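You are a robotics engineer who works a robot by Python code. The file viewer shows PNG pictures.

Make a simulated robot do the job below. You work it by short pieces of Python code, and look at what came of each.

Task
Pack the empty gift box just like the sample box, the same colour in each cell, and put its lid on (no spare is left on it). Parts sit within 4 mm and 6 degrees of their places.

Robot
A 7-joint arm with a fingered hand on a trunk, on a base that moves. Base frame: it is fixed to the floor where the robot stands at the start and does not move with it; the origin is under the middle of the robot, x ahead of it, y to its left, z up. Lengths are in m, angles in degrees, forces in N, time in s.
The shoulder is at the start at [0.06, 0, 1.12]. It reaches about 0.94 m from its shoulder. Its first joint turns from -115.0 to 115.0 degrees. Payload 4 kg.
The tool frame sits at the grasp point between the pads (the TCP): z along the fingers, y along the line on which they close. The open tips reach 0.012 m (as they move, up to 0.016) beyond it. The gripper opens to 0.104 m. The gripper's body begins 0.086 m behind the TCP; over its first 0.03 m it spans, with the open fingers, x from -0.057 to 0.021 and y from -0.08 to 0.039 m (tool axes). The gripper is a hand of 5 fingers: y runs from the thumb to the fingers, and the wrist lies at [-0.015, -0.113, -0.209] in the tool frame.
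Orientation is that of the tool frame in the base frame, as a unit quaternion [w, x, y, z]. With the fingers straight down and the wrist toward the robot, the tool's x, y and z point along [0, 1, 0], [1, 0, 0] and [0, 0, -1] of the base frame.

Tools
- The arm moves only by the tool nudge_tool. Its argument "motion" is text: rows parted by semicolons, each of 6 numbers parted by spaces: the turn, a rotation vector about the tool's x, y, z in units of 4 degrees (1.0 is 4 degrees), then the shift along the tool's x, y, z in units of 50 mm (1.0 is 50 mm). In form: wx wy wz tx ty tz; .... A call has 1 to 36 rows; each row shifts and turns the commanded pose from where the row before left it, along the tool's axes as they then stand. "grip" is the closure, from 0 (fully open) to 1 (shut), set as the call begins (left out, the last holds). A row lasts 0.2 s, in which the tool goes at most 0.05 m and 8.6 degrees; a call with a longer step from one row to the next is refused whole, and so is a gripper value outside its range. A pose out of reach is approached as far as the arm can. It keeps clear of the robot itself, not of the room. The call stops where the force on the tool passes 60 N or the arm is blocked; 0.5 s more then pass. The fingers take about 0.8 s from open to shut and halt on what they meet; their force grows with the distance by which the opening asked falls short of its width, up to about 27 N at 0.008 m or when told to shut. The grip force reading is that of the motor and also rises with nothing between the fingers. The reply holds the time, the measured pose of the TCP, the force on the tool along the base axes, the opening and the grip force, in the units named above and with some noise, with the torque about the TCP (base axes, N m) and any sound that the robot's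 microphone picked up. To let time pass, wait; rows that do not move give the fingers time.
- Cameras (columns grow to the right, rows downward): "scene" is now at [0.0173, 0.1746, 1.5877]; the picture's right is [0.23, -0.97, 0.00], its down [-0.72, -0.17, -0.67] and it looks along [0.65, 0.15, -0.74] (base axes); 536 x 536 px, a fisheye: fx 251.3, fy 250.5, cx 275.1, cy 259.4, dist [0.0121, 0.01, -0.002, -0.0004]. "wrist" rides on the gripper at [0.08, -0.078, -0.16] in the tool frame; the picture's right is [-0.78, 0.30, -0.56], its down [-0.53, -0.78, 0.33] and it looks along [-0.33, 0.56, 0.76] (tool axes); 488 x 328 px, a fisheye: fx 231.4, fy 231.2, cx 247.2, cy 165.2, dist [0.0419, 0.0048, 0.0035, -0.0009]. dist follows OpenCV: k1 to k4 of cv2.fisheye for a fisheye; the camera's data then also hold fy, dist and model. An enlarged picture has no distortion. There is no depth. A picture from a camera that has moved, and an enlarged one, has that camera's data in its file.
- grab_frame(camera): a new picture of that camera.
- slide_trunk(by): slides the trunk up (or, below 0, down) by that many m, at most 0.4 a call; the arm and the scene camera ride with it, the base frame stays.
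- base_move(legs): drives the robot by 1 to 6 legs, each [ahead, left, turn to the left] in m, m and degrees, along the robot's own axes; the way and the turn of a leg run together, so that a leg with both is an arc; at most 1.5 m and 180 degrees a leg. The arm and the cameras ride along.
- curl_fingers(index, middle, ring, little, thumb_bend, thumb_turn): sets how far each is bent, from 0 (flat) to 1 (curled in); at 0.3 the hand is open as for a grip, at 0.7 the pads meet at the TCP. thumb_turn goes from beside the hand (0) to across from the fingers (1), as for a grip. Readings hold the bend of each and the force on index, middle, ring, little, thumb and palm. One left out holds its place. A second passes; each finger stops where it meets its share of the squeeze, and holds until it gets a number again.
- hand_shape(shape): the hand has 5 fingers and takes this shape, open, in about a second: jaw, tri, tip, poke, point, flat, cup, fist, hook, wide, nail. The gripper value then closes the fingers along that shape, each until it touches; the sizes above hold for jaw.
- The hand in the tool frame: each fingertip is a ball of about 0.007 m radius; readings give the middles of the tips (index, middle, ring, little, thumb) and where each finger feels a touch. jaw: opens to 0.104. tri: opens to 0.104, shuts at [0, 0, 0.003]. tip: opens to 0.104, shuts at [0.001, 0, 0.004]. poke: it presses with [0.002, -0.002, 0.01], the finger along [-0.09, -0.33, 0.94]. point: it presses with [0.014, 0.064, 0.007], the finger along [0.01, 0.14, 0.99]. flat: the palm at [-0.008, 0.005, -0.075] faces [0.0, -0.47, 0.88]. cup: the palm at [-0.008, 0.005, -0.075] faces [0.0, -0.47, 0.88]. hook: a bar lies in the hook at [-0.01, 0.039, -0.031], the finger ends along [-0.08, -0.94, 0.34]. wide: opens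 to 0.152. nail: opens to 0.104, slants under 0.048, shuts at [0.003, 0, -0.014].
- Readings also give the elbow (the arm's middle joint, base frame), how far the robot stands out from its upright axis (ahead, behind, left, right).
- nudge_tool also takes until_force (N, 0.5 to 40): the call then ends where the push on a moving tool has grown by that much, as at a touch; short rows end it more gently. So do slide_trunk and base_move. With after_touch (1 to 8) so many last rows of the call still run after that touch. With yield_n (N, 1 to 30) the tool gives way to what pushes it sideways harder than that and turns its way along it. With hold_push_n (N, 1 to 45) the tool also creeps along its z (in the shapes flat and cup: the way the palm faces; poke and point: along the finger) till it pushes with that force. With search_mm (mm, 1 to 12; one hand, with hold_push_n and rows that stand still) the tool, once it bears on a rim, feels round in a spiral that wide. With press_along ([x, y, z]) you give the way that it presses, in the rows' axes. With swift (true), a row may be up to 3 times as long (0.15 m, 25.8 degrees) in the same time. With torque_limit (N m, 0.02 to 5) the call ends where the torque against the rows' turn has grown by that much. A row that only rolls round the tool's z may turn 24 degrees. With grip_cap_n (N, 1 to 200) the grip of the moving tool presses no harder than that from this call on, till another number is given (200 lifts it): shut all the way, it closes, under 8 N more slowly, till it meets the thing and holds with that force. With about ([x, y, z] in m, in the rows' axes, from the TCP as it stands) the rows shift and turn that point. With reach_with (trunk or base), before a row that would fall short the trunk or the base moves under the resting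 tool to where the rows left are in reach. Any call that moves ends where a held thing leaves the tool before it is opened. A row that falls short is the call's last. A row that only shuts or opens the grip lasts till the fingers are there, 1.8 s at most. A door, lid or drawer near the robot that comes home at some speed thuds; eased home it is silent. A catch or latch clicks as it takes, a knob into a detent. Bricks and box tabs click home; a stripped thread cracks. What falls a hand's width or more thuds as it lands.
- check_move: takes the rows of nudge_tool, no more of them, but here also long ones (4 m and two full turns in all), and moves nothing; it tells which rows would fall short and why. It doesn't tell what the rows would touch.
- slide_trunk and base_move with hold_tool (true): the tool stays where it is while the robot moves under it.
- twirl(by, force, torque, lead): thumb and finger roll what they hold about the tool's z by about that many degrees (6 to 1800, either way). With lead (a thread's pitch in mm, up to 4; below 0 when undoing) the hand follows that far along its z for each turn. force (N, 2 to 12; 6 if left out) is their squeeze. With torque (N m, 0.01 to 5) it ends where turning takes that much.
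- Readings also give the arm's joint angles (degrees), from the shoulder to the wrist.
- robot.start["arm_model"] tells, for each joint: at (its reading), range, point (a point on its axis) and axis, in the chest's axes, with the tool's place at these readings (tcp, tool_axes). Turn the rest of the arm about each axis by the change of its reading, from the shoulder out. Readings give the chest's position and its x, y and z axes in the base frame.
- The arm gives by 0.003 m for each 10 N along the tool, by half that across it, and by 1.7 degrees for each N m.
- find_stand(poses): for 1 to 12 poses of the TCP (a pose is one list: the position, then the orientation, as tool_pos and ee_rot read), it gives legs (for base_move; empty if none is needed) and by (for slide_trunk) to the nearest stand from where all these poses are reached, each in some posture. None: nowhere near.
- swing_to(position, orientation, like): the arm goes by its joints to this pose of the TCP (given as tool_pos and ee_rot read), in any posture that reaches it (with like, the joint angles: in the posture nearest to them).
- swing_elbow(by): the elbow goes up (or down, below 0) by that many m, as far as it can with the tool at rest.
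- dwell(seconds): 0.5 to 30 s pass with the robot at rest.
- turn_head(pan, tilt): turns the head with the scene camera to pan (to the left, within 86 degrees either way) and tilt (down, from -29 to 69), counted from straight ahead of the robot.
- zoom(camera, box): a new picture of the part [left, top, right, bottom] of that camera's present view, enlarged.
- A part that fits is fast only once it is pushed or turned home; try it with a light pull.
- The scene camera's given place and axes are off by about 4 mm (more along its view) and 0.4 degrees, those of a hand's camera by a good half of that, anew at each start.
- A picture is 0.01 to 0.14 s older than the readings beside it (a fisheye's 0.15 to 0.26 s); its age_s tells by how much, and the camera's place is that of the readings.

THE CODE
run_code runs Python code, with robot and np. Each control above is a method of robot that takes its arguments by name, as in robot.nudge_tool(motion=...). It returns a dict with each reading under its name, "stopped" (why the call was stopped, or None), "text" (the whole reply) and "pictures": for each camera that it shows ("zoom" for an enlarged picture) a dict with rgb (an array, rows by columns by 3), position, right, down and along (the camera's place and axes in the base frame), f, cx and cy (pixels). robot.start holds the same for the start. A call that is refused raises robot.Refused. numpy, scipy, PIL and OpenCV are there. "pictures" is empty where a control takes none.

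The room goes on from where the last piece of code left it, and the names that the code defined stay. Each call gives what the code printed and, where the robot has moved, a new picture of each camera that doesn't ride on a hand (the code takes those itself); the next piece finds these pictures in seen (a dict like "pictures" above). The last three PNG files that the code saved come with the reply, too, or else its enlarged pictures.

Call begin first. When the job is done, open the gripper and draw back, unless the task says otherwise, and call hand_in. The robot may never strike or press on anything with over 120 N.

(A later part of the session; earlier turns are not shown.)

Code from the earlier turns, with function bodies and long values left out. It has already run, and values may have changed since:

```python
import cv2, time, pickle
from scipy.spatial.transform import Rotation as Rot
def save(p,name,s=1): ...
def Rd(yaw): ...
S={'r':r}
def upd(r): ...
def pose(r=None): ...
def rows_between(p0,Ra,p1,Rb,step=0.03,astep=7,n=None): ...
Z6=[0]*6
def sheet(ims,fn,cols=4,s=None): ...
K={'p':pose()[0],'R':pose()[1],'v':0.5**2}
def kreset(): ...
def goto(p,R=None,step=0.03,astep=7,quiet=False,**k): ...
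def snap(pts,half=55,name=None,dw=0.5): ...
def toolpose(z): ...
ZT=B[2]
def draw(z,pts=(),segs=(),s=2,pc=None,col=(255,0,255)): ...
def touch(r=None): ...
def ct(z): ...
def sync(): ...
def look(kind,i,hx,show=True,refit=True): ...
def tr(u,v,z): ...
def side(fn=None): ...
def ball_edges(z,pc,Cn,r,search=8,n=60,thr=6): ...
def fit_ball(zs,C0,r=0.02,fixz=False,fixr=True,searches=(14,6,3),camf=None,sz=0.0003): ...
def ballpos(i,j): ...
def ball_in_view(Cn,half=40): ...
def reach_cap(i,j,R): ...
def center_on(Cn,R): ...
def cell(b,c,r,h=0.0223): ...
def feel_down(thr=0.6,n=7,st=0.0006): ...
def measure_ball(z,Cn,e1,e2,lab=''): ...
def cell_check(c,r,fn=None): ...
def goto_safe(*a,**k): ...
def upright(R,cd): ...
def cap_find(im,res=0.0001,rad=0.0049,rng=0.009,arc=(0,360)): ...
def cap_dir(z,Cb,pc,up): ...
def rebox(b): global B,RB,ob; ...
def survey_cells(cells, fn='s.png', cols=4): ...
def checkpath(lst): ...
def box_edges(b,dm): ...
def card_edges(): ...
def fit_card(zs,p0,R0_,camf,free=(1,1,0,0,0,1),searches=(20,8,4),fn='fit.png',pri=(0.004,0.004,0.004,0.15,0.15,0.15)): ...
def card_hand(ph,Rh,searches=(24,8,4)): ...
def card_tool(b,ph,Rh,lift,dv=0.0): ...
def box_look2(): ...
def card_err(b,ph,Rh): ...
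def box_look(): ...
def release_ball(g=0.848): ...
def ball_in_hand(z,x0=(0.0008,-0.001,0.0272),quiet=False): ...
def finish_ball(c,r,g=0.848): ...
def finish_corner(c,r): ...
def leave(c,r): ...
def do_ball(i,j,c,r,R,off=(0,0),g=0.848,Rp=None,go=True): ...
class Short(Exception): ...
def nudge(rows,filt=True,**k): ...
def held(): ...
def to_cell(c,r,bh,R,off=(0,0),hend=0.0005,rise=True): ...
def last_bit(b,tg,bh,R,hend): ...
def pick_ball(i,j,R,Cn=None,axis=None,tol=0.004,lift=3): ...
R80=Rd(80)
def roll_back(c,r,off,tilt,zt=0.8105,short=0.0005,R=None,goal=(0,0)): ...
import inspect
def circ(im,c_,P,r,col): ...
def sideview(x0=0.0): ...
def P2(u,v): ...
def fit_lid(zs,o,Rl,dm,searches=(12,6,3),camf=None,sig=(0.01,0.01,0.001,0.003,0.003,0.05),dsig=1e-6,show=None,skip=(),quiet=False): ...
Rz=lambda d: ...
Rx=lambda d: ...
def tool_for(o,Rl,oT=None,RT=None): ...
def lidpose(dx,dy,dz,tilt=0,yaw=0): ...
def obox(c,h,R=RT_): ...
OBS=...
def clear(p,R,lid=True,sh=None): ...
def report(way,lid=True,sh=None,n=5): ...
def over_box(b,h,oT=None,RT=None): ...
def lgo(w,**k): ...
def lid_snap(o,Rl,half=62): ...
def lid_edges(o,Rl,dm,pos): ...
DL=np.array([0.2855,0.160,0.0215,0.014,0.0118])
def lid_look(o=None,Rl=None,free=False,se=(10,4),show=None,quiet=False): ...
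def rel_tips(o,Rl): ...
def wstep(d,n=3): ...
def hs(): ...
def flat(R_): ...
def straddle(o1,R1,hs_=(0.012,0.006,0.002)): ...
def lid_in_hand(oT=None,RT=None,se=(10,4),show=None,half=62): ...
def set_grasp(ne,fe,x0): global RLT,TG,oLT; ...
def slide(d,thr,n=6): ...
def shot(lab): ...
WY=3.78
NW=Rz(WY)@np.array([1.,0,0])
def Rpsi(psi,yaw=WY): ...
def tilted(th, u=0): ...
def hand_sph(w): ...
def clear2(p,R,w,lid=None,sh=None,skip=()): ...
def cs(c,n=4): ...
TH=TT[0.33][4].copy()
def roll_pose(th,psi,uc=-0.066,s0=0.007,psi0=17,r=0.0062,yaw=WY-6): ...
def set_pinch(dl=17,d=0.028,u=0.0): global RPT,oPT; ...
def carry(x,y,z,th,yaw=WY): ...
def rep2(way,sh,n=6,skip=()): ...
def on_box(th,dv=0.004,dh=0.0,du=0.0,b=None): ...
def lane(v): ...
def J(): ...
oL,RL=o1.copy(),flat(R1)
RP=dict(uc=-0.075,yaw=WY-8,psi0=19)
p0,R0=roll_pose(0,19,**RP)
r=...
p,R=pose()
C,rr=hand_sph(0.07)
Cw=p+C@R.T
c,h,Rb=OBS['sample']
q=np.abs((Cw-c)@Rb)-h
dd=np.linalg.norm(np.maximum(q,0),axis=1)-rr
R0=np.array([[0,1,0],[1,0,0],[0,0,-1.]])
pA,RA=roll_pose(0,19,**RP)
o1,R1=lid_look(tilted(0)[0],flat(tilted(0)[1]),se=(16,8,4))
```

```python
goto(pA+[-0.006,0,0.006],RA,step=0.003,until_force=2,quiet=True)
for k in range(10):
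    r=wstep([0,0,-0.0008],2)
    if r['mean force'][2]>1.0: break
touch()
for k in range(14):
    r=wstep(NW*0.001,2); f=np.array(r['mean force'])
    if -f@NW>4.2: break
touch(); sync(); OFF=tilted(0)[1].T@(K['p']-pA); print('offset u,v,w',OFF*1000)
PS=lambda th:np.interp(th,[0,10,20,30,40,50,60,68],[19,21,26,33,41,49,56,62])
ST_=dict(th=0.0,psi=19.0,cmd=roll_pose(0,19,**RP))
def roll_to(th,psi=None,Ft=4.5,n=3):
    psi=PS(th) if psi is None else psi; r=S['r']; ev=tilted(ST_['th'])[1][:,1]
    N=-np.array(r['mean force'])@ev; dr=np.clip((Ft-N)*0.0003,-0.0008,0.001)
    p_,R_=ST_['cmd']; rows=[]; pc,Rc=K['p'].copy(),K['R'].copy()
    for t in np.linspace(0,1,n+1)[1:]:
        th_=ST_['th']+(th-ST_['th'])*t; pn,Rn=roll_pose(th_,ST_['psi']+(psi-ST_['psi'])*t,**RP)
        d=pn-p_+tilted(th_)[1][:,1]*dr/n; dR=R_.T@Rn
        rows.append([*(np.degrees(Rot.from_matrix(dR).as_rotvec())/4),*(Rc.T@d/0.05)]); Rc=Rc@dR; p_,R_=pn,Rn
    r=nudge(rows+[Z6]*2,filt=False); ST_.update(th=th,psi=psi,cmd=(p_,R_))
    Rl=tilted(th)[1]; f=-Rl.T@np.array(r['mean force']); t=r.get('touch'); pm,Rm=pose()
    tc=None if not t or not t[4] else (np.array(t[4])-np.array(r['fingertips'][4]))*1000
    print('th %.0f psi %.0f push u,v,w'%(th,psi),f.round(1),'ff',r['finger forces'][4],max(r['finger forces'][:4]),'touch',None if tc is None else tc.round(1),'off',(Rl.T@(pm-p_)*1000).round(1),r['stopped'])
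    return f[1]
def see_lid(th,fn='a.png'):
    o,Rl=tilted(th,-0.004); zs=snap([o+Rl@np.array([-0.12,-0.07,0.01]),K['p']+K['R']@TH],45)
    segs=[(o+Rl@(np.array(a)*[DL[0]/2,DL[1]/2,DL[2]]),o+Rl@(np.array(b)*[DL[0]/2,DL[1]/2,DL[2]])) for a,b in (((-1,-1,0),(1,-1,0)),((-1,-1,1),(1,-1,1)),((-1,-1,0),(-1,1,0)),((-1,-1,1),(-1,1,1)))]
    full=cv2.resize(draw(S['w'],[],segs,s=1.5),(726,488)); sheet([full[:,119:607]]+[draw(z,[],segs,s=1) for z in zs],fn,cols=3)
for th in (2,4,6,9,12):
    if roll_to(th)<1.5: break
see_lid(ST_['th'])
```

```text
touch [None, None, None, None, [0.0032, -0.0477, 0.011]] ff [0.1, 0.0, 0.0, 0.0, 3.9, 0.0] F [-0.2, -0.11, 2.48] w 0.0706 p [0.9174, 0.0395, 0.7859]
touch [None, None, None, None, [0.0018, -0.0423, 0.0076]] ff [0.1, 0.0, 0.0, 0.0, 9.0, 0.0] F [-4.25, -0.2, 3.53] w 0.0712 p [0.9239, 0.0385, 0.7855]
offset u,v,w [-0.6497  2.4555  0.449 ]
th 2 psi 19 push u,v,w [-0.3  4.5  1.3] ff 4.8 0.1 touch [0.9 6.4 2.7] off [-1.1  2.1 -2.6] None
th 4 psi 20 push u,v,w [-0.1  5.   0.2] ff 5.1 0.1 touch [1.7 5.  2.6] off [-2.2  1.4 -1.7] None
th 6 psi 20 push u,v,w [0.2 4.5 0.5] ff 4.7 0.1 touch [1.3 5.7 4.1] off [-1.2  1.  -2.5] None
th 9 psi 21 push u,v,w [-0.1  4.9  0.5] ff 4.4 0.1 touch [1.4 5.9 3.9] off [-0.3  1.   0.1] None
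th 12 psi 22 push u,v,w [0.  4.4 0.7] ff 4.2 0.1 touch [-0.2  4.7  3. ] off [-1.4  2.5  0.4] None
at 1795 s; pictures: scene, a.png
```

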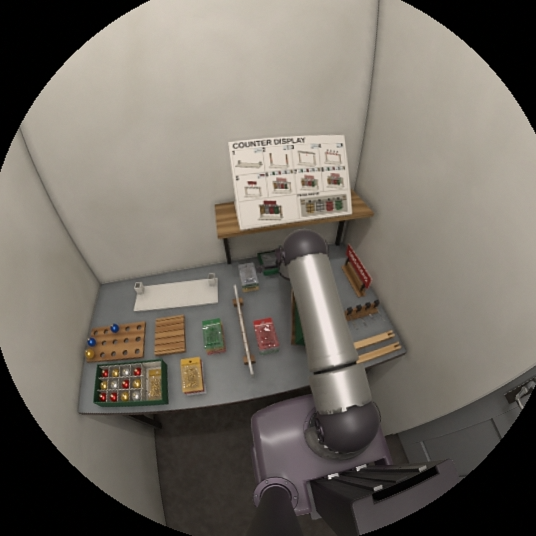

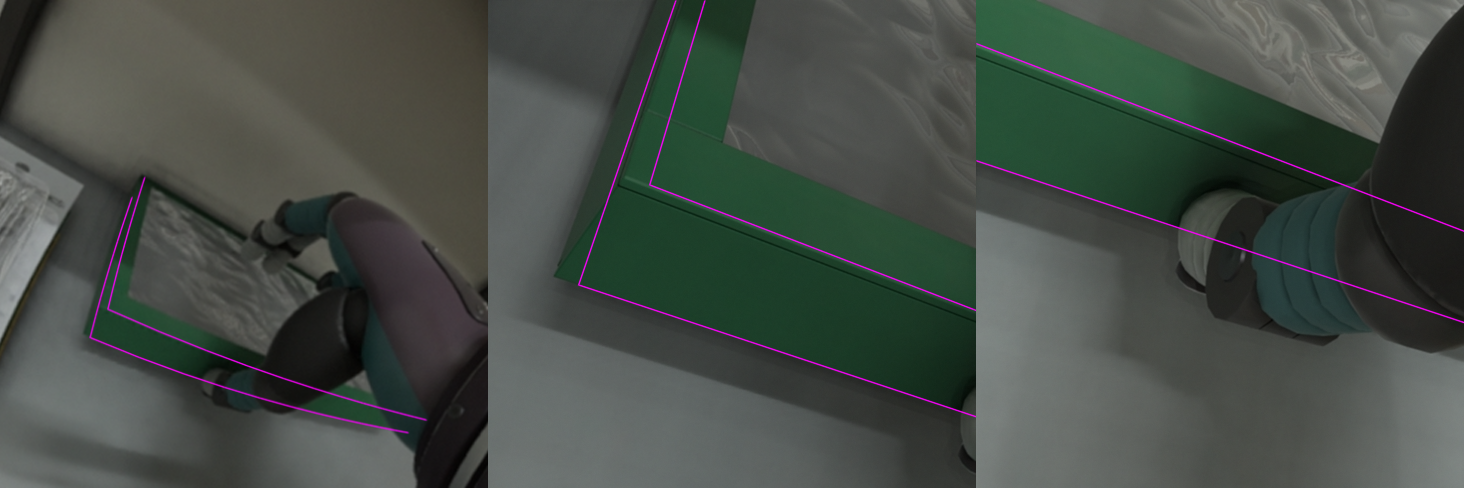

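```python
_sl=see_lid
for th in (16,20,24,28,32,36,39,42):
    if roll_to(th)<1.5: break
see_lid(ST_['th']); J()
```

```text
th 16 psi 24 push u,v,w [-0.2  4.4  0.5] ff 4.2 0.1 touch [-0.2  5.5  3. ] off [-1.6  1.3 -0.7] None
th 20 psi 26 push u,v,w [-0.1  5.3  0.7] ff 5.0 0.1 touch [0.8 4.2 3.6] off [-0.7  1.5 -1. ] None
th 24 psi 29 push u,v,w [-0.3  4.8  0.6] ff 4.6 0.1 touch [0.6 2.9 4.2] off [-1.   1.1 -1.7] None
th 28 psi 32 push u,v,w [-0.3  4.6  0.6] ff 4.3 0.1 touch [0.5 3.7 5.4] off [0.9 0.7 0.6] None
th 32 psi 35 push u,v,w [-0.2  3.   0.2] ff 3.3 0.1 touch [1.5 3.1 4.7] off [-1.   1.  -0.4] None
th 36 psi 38 push u,v,w [-0.3  4.5  0.5] ff 4.3 0.1 touch [1.1 1.6 5.1] off [-1.5  2.   0.7] None
th 39 psi 40 push u,v,w [-0.3  4.   0.7] ff 4.8 0.1 touch [1.  1.5 5.7] off [-1.5  1.7  0.8] None
th 42 psi 43 push u,v,w [-0.2  4.9  0.1] ff 4.3 0.1 touch [-0.9  0.4  5.9] off [-1.2  2.1  1.4] None
   j [-3.9, 68.3, -7.6, 78.4, 4.9, -45.3, 4.5] el [0.5205, 0.0744, 1.2746] chest [0.14, 0.0503, 1.1435]
at 1805 s; pictures: scene, a.png
```

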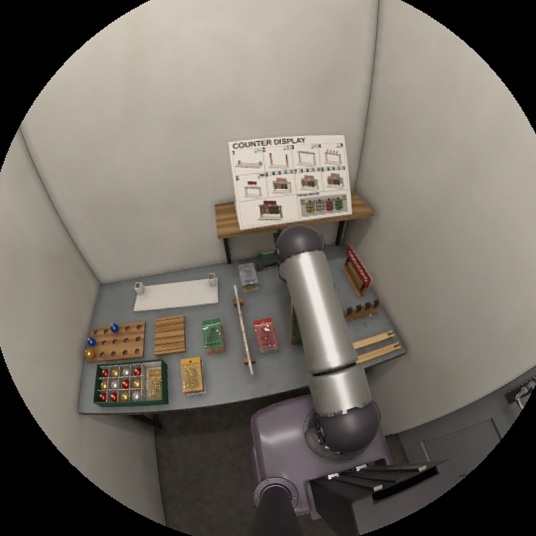

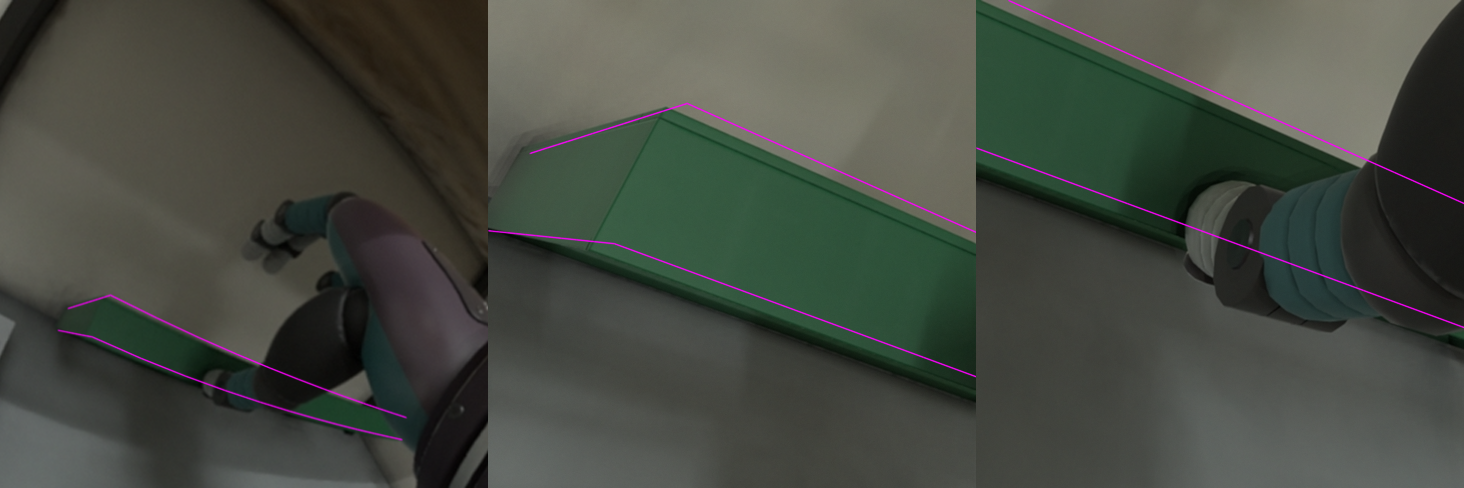

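```python
RP['s0']=0.0105; ST_['cmd']=roll_pose(ST_['th'],ST_['psi'],**RP)
for th,psi in ((50,52),(56,60),(62,66),(66,72),(70,76)):
    p_,R_=roll_pose(th,psi,**RP); c,L,j6=clear2(p_,R_,0.07); print(th,psi,p_.round(3),round(j6),cs(c,4))
for th,psi in ((45,46),(48,50),(51,54),(54,58),(57,61)):
    if roll_to(th,psi,Ft=3.5)<1.2: break
see_lid(ST_['th']); J()
```

```text
50 52 [0.952 0.042 0.925] -57 [('sample', 53), ('shelf', 59), ('wall', 60), ('poster', 70)]
56 60 [0.958 0.043 0.937] -65 [('sample', 43), ('shelf', 53), ('wall', 59), ('poster', 64)]
62 66 [0.967 0.044 0.947] -70 [('sample', 36), ('shelf', 49), ('wall', 54), ('poster', 60)]
66 72 [0.971 0.045 0.953] -76 [('sample', 27), ('shelf', 44), ('stand', 46), ('wall', 53)]
70 76 [0.978 0.046 0.957] -78 [('sample', 21), ('stand', 34), ('shelf', 41), ('wall', 49)]
th 45 psi 46 push u,v,w [0.2 5.1 0.5] ff 4.4 0.1 touch [ 1.3 -0.3  5.5] off [-0.4  1.2 -0.4] None
th 48 psi 50 push u,v,w [-0.1  3.1  0.5] ff 3.0 0.1 touch [ 2.  -0.2  6. ] off [-1.6  0.8 -1.8] None
th 51 psi 54 push u,v,w [0.9 4.6 0. ] ff 3.7 0.1 touch [ 1.2 -2.1  5.9] off [-0.7  1.3 -0.9] None
th 54 psi 58 push u,v,w [0.6 3.3 0.3] ff 3.1 0.1 touch [ 1.6 -3.4  7.4] off [-1.7  0.5 -1.3] None
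th 57 psi 61 push u,v,w [0.7 4.  0.3] ff 3.6 0.0 touch [ 0.3 -2.1  7. ] off [-1.1  0.1 -1.2] None
   j [-4.4, 74.4, -7.9, 74.2, 7.9, -65.7, 3.6] el [0.535, 0.0788, 1.2401] chest [0.1401, 0.0504, 1.1435]
at 1812 s; pictures: scene, a.png
```

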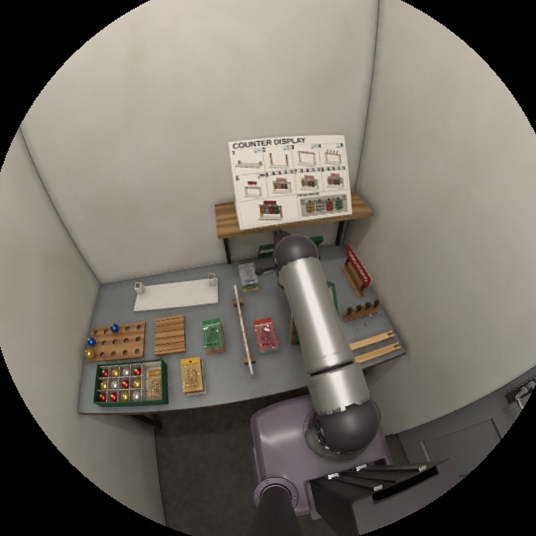

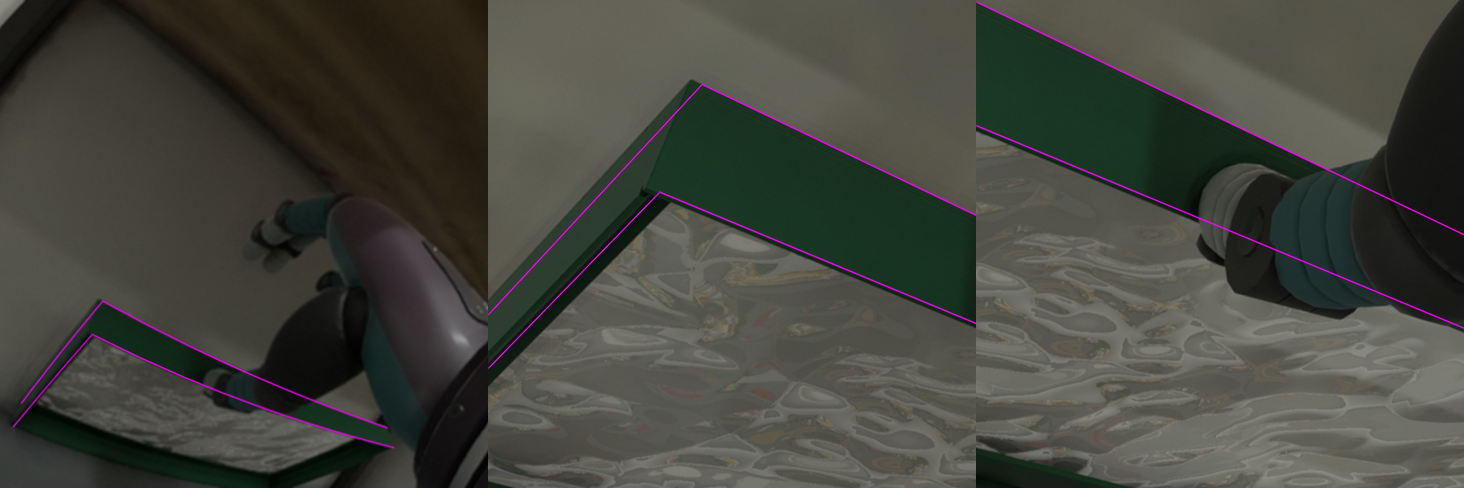

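```python
for th,psi in ((58,68),(60,74),(62,78),(64,82)):
    p_,R_=roll_pose(th,psi,**RP); c,L,j6=clear2(p_,R_,0.07); print(th,psi,p_.round(3),round(j6),cs(c,4))
for th,psi in ((58,64),(59,67),(60,70),(61,73)):
    if roll_to(th,psi,Ft=2.3)<0.7: break
see_lid(ST_['th']); J()
```

```text
58 68 [0.956 0.043 0.942] -74 [('sample', 29), ('stand', 51), ('red', 54), ('shelf', 55)]
60 74 [0.956 0.044 0.945] -81 [('sample', 19), ('stand', 30), ('red', 38), ('shelf', 52)]
62 78 [0.957 0.044 0.948] -84 [('sample', 12), ('stand', 17), ('red', 31), ('shelf', 50)]
64 82 [0.959 0.045 0.951] -87 [('stand', 4), ('sample', 6), ('red', 27), ('silver', 39)]
th 58 psi 64 push u,v,w [0.4 4.8 0.4] ff 4.8 0.1 touch [-0.4 -4.2  6.8] off [-1.7  0.1 -0.9] None
th 59 psi 67 push u,v,w [0. 4. 1.] ff 4.0 0.1 touch [-0.4 -2.8  6.1] off [-1.5  0.6 -2.2] None
th 60 psi 70 push u,v,w [-0.4  2.8  0.6] ff 2.5 0.1 touch [ 0.5 -2.7  6. ] off [-2.5 -0.1 -0.7] None
th 61 psi 73 push u,v,w [ 0.2  2.1 -0.2] ff 1.9 0.1 touch [ 0.5 -2.8  6.2] off [-1.8 -1.  -2.2] None
   j [-4.3, 80.9, -7.8, 68.8, 9.7, -79.0, 2.9] el [0.5407, 0.0743, 1.1963] chest [0.1406, 0.0503, 1.1435]
at 1817 s; pictures: scene, a.png
```

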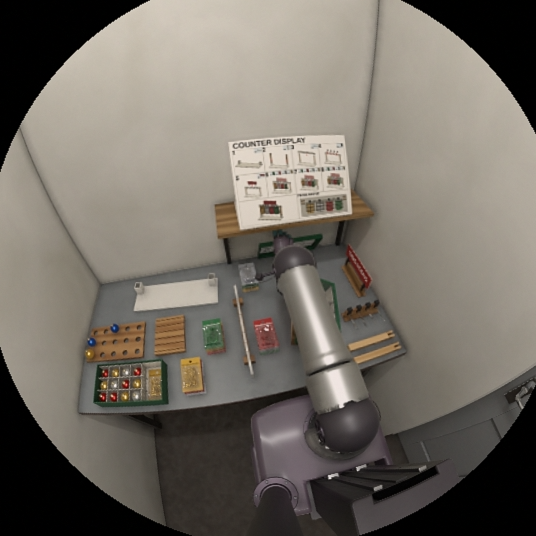

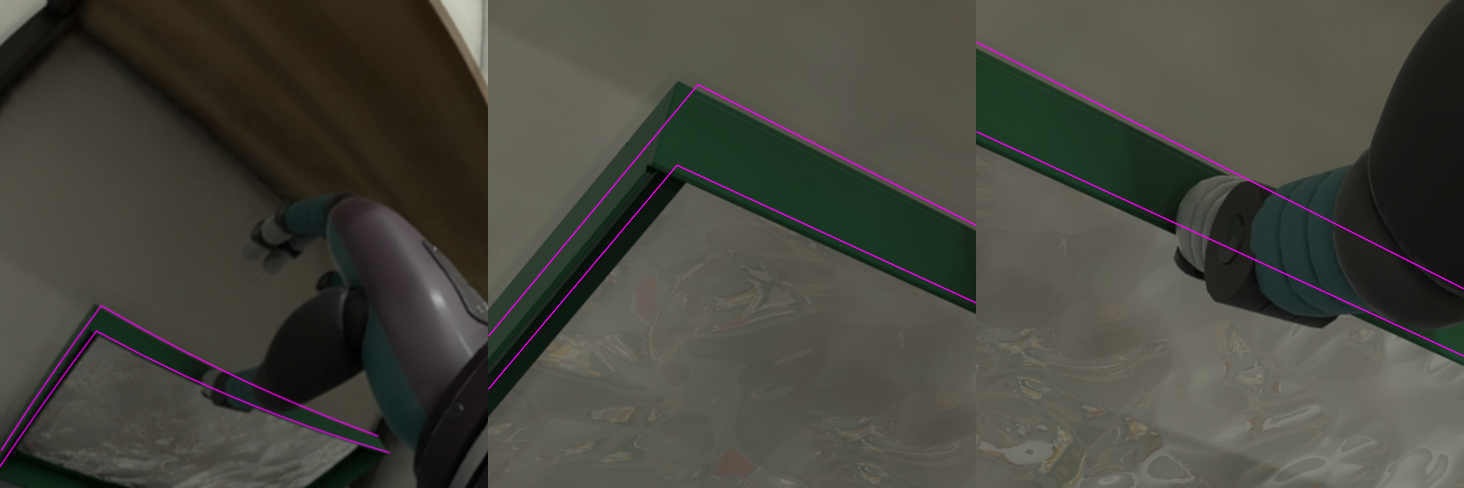

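```python
for th,psi in ((63,74),(65,75),(67,76)):
    if roll_to(th,psi,Ft=3.0)<0.7: break
for k in range(4):
    if roll_to(ST_['th'],ST_['psi'],Ft=3.5,n=4)<0.7: break
see_lid(ST_['th']); J(); print(cs(clear2(K['p'],K['R'],0.07)[0]))
```

```text
th 63 psi 74 push u,v,w [0.2 0.2 0.2] ff 0.0 0.1 touch None off [ 0.3  1.2 -0.6] None
th 63 psi 74 push u,v,w [-0.2  0.1 -0.3] ff 0.1 0.1 touch None off [-0.6  2.3 -0.9] None
   j [-4.2, 81.7, -7.9, 67.2, 9.7, -79.2, 2.7] el [0.5456, 0.0776, 1.1936] chest [0.1409, 0.0504, 1.1435]
[('sample', 21), ('stand', 34), ('red', 43), ('shelf', 49)]
at 1820 s; pictures: scene, a.png
```

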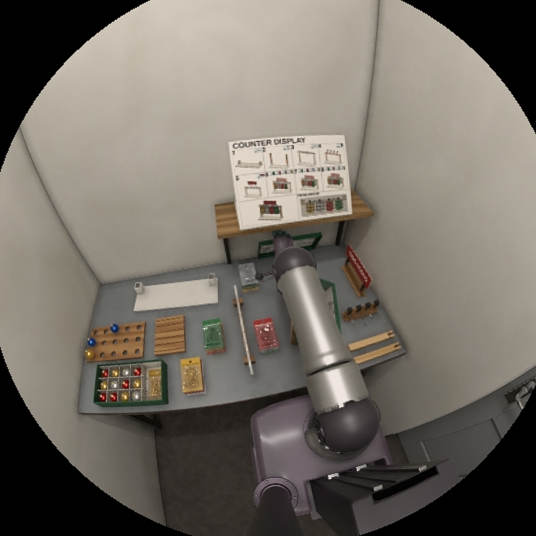

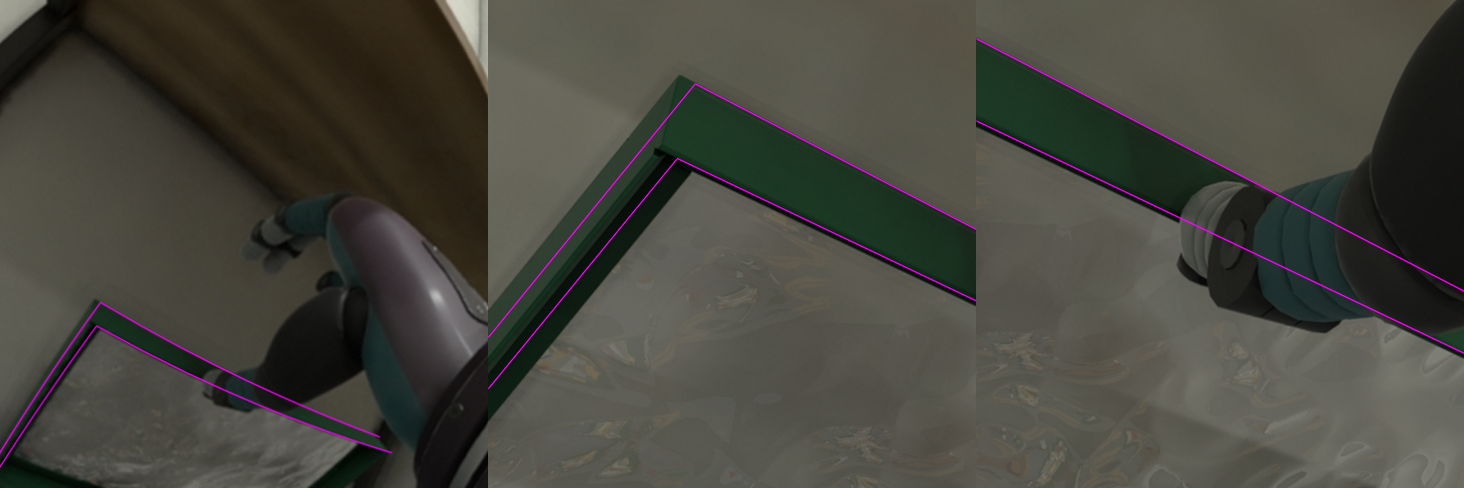

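```python
Rl=tilted(63)[1]
for k in range(9):
    r=wstep(Rl[:,1]*0.001-Rl[:,2]*0.0003,2); f=-Rl.T@np.array(r['mean force']); print(f.round(1),r['finger forces'][4],end='; ')
    if f[1]>2.5: break
def lean_fit(th0,se=(20,10,4),show=None):
    o,Rl=tilted(th0,-0.007); f=lambda *x:o+Rl@np.array(x)
    zs=snap([f(-0.125,-0.06,0.01),f(-0.13,0.05,0.01),f(-0.02,-0.07,0.01),f(0.0,0.07,0.01),f(0.12,0.02,0.01)],55); S['lz']=zs
    return zs
zs=lean_fit(63); see_lid(63,'b.png'); sheet([z['rgb'] for z in zs],'a.png',cols=3)
```

```text
[0. 0. 0.] 0.1; [-0.2 -0.4 -0.1] 0.1; [-0.1 -0.1 -0.5] 0.1; [-0.3  0.5  0.5] 0.0; [-0.1  0.1  0.3] 0.1; [ 0.6  0.2 -0.1] 0.0; [-0.  -0.2 -0.1] 0.1; [-0.   0.1  0.2] 0.0; [-0.1  0.  -0.2] 0.1;
at 1828 s; pictures: scene, b.png, a.png
```

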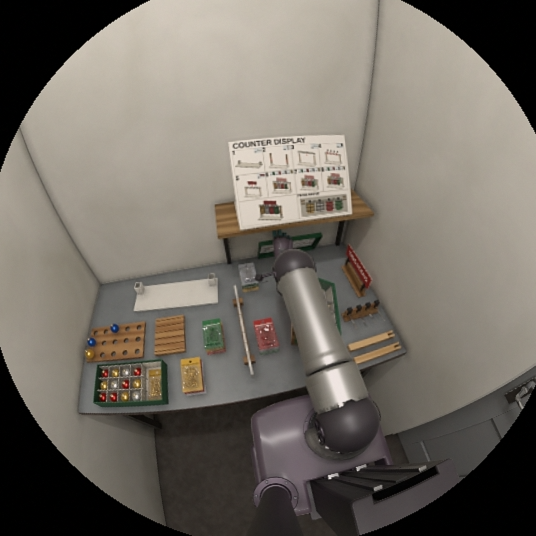

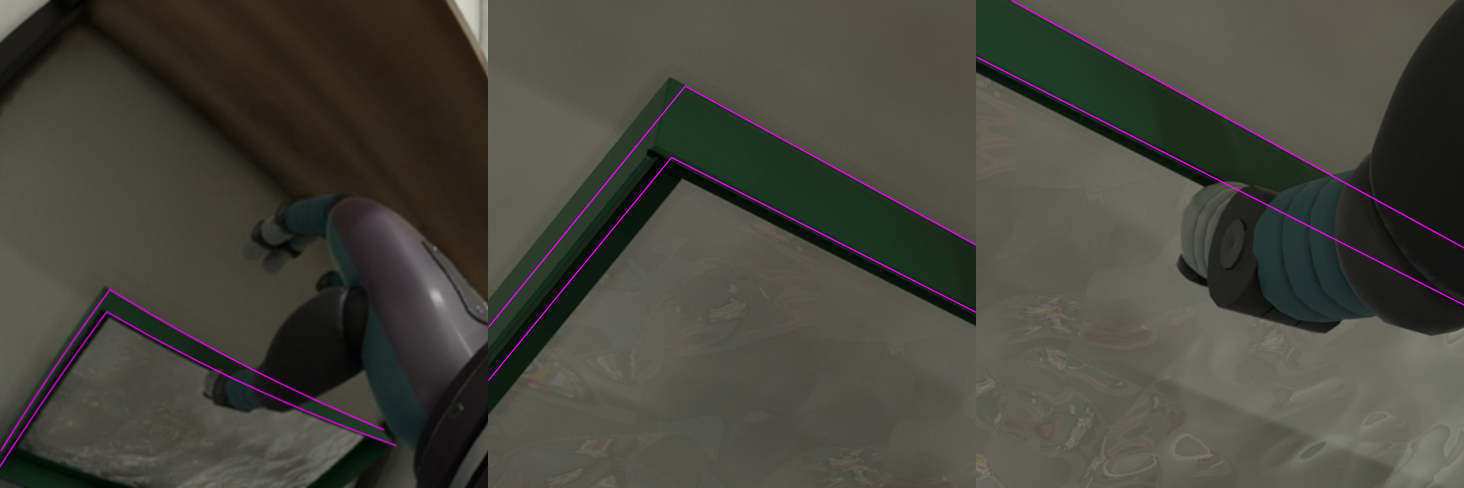

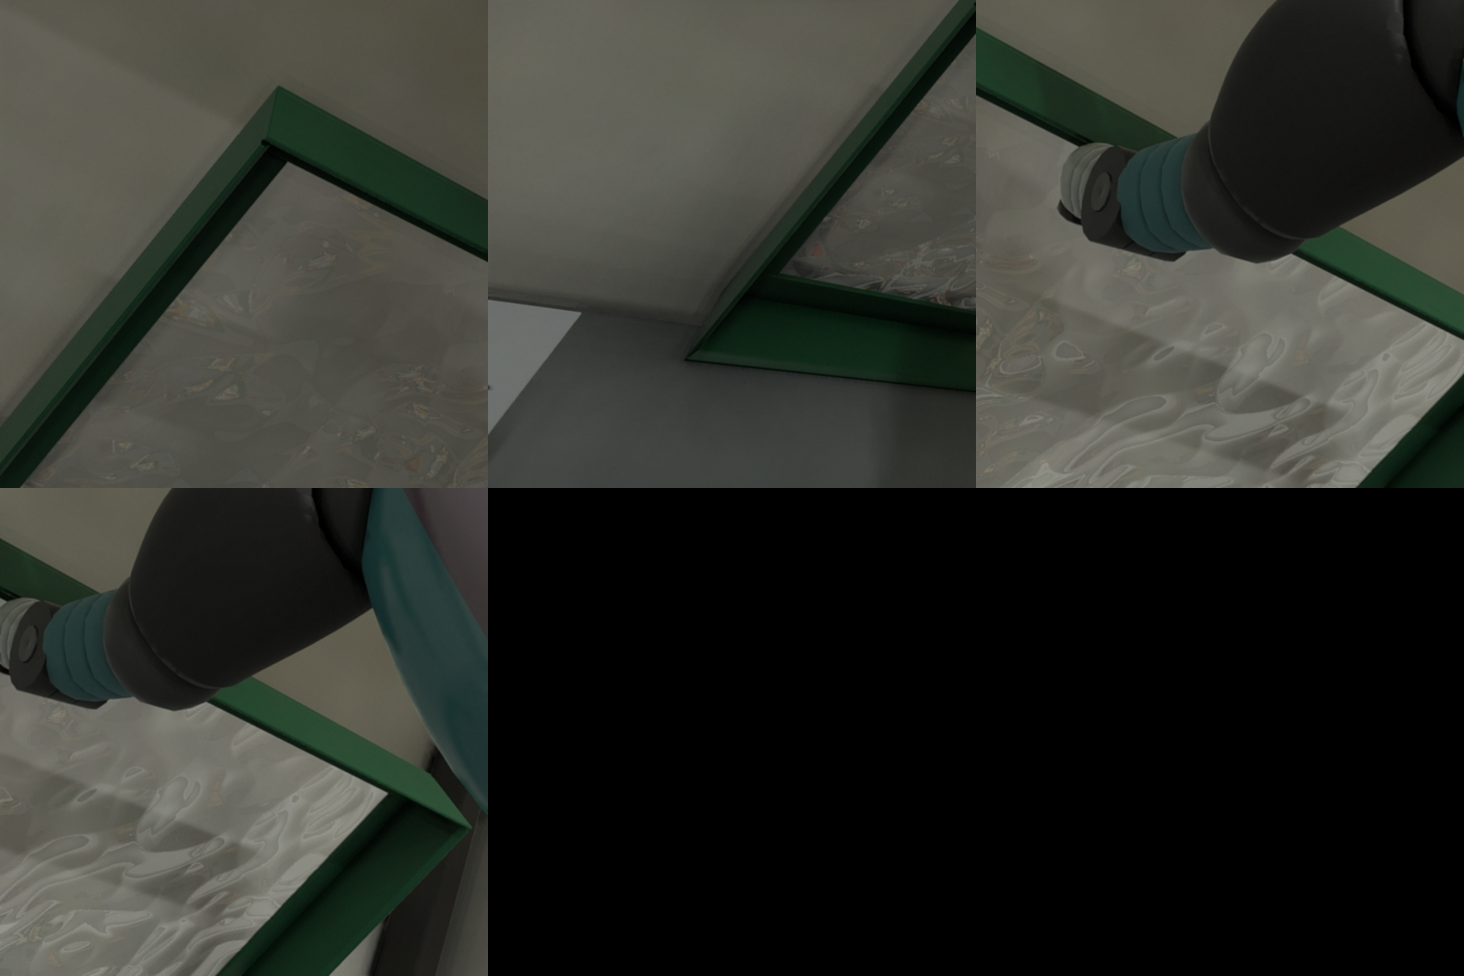

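```python
def lid_edges(o,Rl,dm,pos):
    L,Wd,H,bl,bs=dm; f=lambda *x:o+Rl@np.array(x); E={}; c=Rl.T@(pos-o); ctr=f(0,0,H/2)
    top=c[2]>H; bot=c[2]<0
    for s in(1,-1):
        for nm,ax,half,oth,bo in(('l',1,Wd/2,L/2,bl),('s',0,L/2,Wd/2,bs)):
            def seg(d,h,m=0):
                a=[0,0,h];b=[0,0,h]; a[ax]=b[ax]=s*d; a[1-ax]=-(oth-m); b[1-ax]=oth-m; return f(*a),f(*b)
            out=s*c[ax]-half; n=s*Rl[:,ax]; side=out>0
            def sil(k,h):
                a,b=seg(half,h); E[k]=(a,b,ctr-(a+b)/2,'green',1)
            if side!=top: sil('t%s%d'%(nm,s),H)
            elif top: E['t%s%d'%(nm,s)]=(*seg(half,H),-n,'green' if out<0.04 else 'lum',1)
            if side!=bot and not(top and out<0.04): sil('b%s%d'%(nm,s),0)
            if top: E['w%s%d'%(nm,s)]=(*seg(half-bo,H if out>-bo else H-0.0003,0.013),n,'green',1)
            elif c[2]<-0.01:
                q=s*c[ax]+(half-bo-s*c[ax])*(0-c[2])/(H-c[2])
                if q<half-0.004: E['w%s%d'%(nm,s)]=(*seg(half-bo,H-0.0003,0.013),n,'green',1)
    return E
def lean_look(o,Rl,se=(16,8,4),show=None,camf=None):
    f=lambda *x:o+Rl@np.array(x)
    zs=snap([f(-0.125,-0.06,0.01),f(-0.13,0.05,0.01),f(-0.05,-0.07,0.01),f(-0.02,0.07,0.01),f(0.12,-0.03,0.01)],58); S['lz']=zs
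    o1,R1,_=fit_lid(zs,o,Rl,DL,sig=(0.01,0.01,0.01,0.08,0.08,0.08),searches=se,show=show)
    K['p'],K['R']=[a.copy() for a in toolpose(zs[0])]; K['v']=0.1
    t=np.array(S['r']['fingertips']); q=((K['p']+t@K['R'].T)-o1)@R1+[0,DL[1]/2,0]
    zl=R1.T@K['R'][:,2]
    print('tilt %.1f roll %.1f yaw %.1f'%(np.degrees(np.arctan2(-R1[2,1],R1[2,2])),np.degrees(R1[2,0]),np.degrees(np.arctan2(R1[0,0],-R1[1,0]))),'rel pitch %.1f'%(90+np.degrees(np.arctan2(zl[2],zl[1]))),'u,d,w: index',(q[0]*1000).round(1),'middle',(q[1]*1000).round(1),'thumb',(q[4]*1000).round(1))
    return o1,R1
oQ,RQ=lean_look(*tilted(63,-0.007),show='a.png'); print(oQ,tilted(63,-0.007)[0])
```

```text
lid d [ 1.4  -0.36 -0.21] rot [0.03 0.57 0.  ] dm [285.5 160.   21.5  14.   11.8] med 0.19 n 349 ['bl1', 'bs1', 'tl-1', 'ts-1', 'wl1', 'ws-1', 'ws1']
tilt 63.6 roll -0.1 yaw 3.8 rel pitch 137.4 u,d,w: index [-76.4 -57.3  51.6] middle [-58.4 -57.   49.4] thumb [-70.    4.9  -6.7]
[ 1.0006 -0.0213  0.8324] [ 0.9992 -0.021   0.8326]
at 1828 s; pictures: scene, a.png
```

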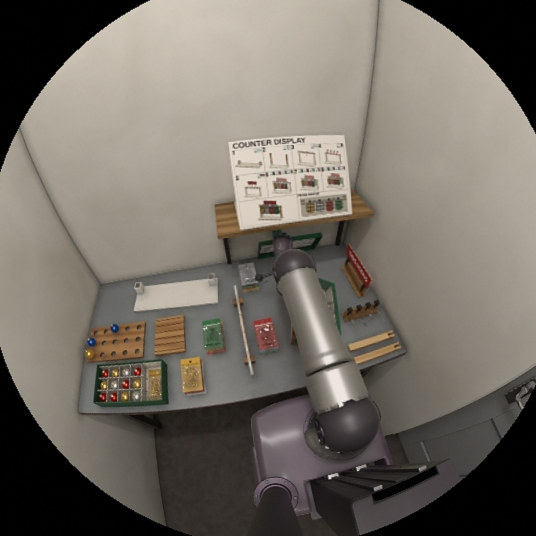

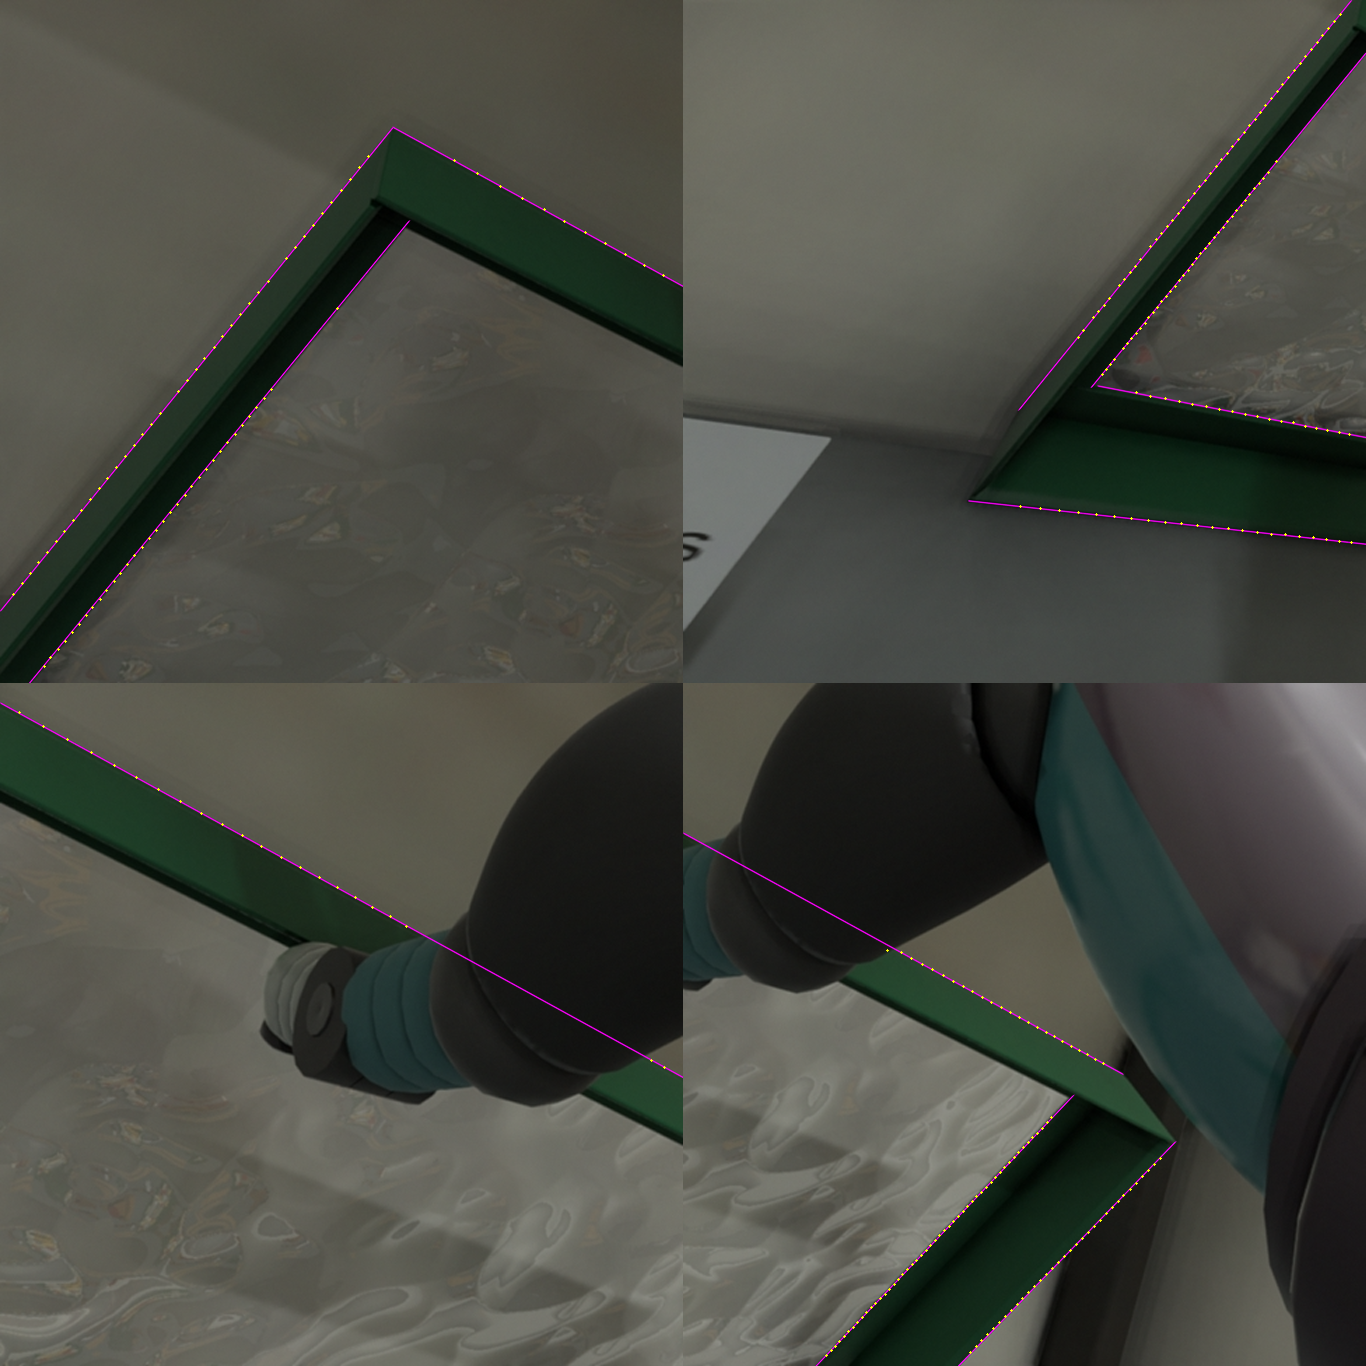

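```python
thumb_y=lambda g:np.interp(g,[0,0.15,0.33,0.5,0.7,0.85,1.0],[-0.0591,-0.0517,-0.0425,-0.0338,-0.0235,-0.016,-0.0075])
oQ0,RQ0=tilted(63.5,-0.0067)
def tpose(u,d,w,rel,g,yaw=0,o=None,Rl=None):
    o=oQ0 if o is None else o; Rl=RQ0 if Rl is None else Rl
    t=np.radians(rel-90); Rr=Rl@np.array([[-1,0,0],[0,-np.sin(t),np.cos(t)],[0,np.cos(t),np.sin(t)]]).T; Rr=Rz(yaw)@Rr
    return o+Rl@np.array([u,-DL[1]/2+d,w])-Rr@np.array([0,thumb_y(g),0.003]),Rr
def tgo(u,d,w,rel,g,yaw=0,step=0.002,astep=1.5,**k):
    p_,R_=tpose(u,d,w,rel,g,yaw,**k); c=clear2(p_,R_,0.104*(1-g))[0]
    rows=rows_between(K['p'],K['R'],p_,R_,step,astep); kw={} if abs(g-S.get('g',0.33))<1e-6 else dict(grip=g); S['g']=g
    while rows:
        r=nudge(rows[:33]+([Z6]*3 if len(rows)<=33 else []),filt=False,**kw); rows=rows[33:]; kw={}
    print((u,d,w,rel,g),'F',r['mean force'],'ff',r['finger forces'],cs(c,3),r['stopped'])
    return r
S['g']=0.33
for a in [(-0.07,0.013,-0.003,130,0.33,-8),(-0.07,0.016,-0.001,124,0.42,-7),(-0.07,0.019,0.001,118,0.52,-6),(-0.068,0.022,0.003,112,0.6,-4)]:
    r=tgo(*a)
    if np.linalg.norm(r['mean force'])>2: break
oQ,RQ=lean_look(oQ,RQ,se=(24,10,4)); save(S['w'],'a.png',2)
```

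```text
(-0.07, 0.013, -0.003, 130, 0.33) F [-0.13, -0.03, 0.16] ff [0.1, 0.0, 0.1, 0.0, 0.1, 0.1] [('sample', 28), ('wall', 44), ('stand', 48)] None
(-0.07, 0.016, -0.001, 124, 0.42) F [0.04, -0.4, -0.35] ff [0.0, 0.0, 0.0, 0.0, 0.0, 0.0] [('sample', 33), ('wall', 37), ('stand', 65)] None
(-0.07, 0.019, 0.001, 118, 0.52) F [0.1, 0.03, -0.28] ff [0.0, 0.1, 0.1, 0.1, 0.2, 0.1] [('wall', 34), ('sample', 38), ('shelf', 69)] None
(-0.068, 0.022, 0.003, 112, 0.6) F [0.34, 0.11, 0.18] ff [0.0, 0.1, 0.1, 0.1, 0.1, 0.0] [('wall', 31), ('sample', 43), ('shelf', 71)] None
lid d [-10.08   0.3    1.99] rot [-0.29  2.09  3.77] dm [285.5 160.   21.5  14.   11.8] med 0.31 n 511 ['bl1', 'bs1', 'tl-1', 'ts-1', 'wl1', 'ws-1', 'ws1']
tilt 65.7 roll 0.0 yaw 7.5 rel pitch 114.3 u,d,w: index [-69.3   7.5  65. ] middle [-52.1   6.6  63.7] thumb [-66.9  29.8  12.4]
at 1836 s; pictures: scene, a.png
```

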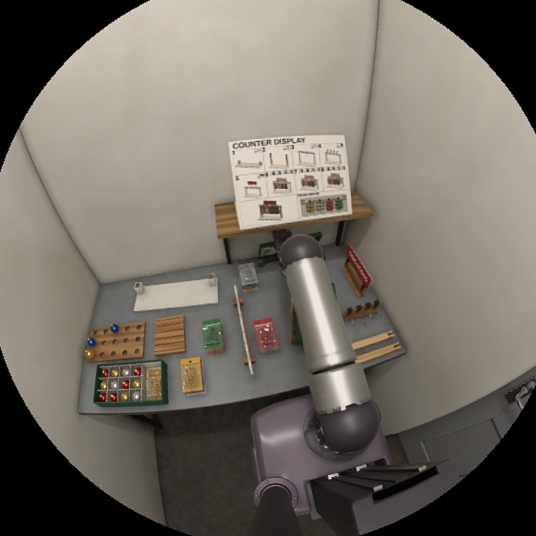

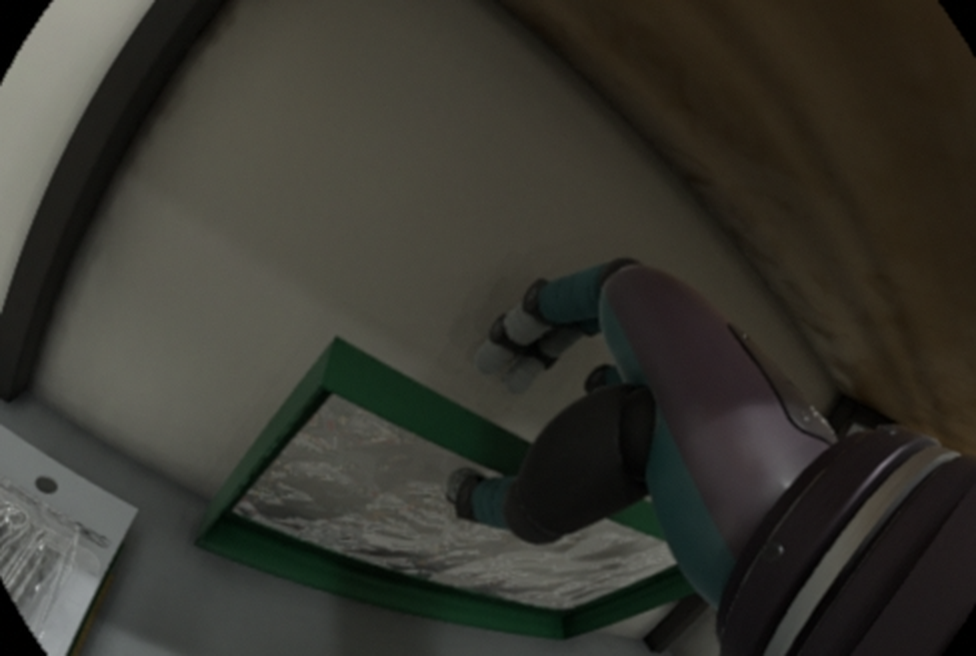

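```python
for u_,rel,yw in ((-0.048,112,-5),(-0.025,110,-2),(-0.003,109,0)):
    r=tgo(u_,0.029,0.0124,rel,0.6,yw,o=oQ,Rl=RQ)
    oQ,RQ=lean_look(oQ,RQ,se=(24,10,4))
    if np.linalg.norm(r['mean force'])>2: break
save(S['w'],'a.png',2); print(oQ); J()
```

```text
(-0.048, 0.029, 0.0124, 112, 0.6) F [-0.36, 0.24, 0.08] ff [0.0, 0.0, 0.0, 0.0, 0.0, 0.1] [('wall', 29), ('sample', 35), ('shelf', 69)] None
lid d [1.74 0.8  0.02] rot [-0.08  1.17  0.06] dm [285.5 160.   21.5  14.   11.8] med 0.21 n 515 ['bl1', 'bs1', 'tl-1', 'ts-1', 'wl1', 'ws-1', 'ws1']
tilt 66.8 roll -0.1 yaw 7.6 rel pitch 112.8 u,d,w: index [-53.2   7.   63.7] middle [-35.9   6.3  63.1] thumb [-48.8  27.9  10.7]
(-0.025, 0.029, 0.0124, 110, 0.6) F [-0.19, -0.14, 0.19] ff [0.0, 0.0, 0.0, 0.1, 0.1, 0.0] [('wall', 22), ('sample', 43), ('shelf', 60)] None
lid d [ 1.31 -0.1   0.85] rot [-0.09  0.8  -0.07] dm [285.5 160.   21.5  14.   11.8] med 0.18 n 529 ['bl1', 'bs-1', 'bs1', 'tl-1', 'wl1', 'ws-1', 'ws1']
tilt 67.6 roll -0.1 yaw 7.5 rel pitch 111.0 u,d,w: index [-30.6   9.5  63.5] middle [-13.3   9.2  63.8] thumb [-24.5  28.7  10.1]
(-0.003, 0.029, 0.0124, 109, 0.6) F [0.08, 0.35, 0.1] ff [0.0, 0.0, 0.0, 0.1, 0.0, 0.1] [('wall', 17), ('shelf', 54), ('sample', 57)] None
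lid d [ 0.11 -0.33  0.37] rot [-0.12  0.77 -0.03] dm [285.5 160.   21.5  14.   11.8] med 0.16 n 519 ['bl1', 'bs-1', 'bs1', 'tl-1', 'wl1', 'ws-1', 'ws1']
tilt 68.4 roll -0.1 yaw 7.5 rel pitch 110.0 u,d,w: index [-11.3  10.4  63. ] middle [ 6.  10.4 63.9] thumb [-3.2 28.8  9.5]
[ 0.9937 -0.0207  0.8357]
   j [7.4, 75.6, -7.2, 58.1, -30.1, -37.7, 28.4] el [0.5339, 0.0084, 1.2324] chest [0.1422, 0.0503, 1.1432]
at 1846 s; pictures: scene, a.png
```

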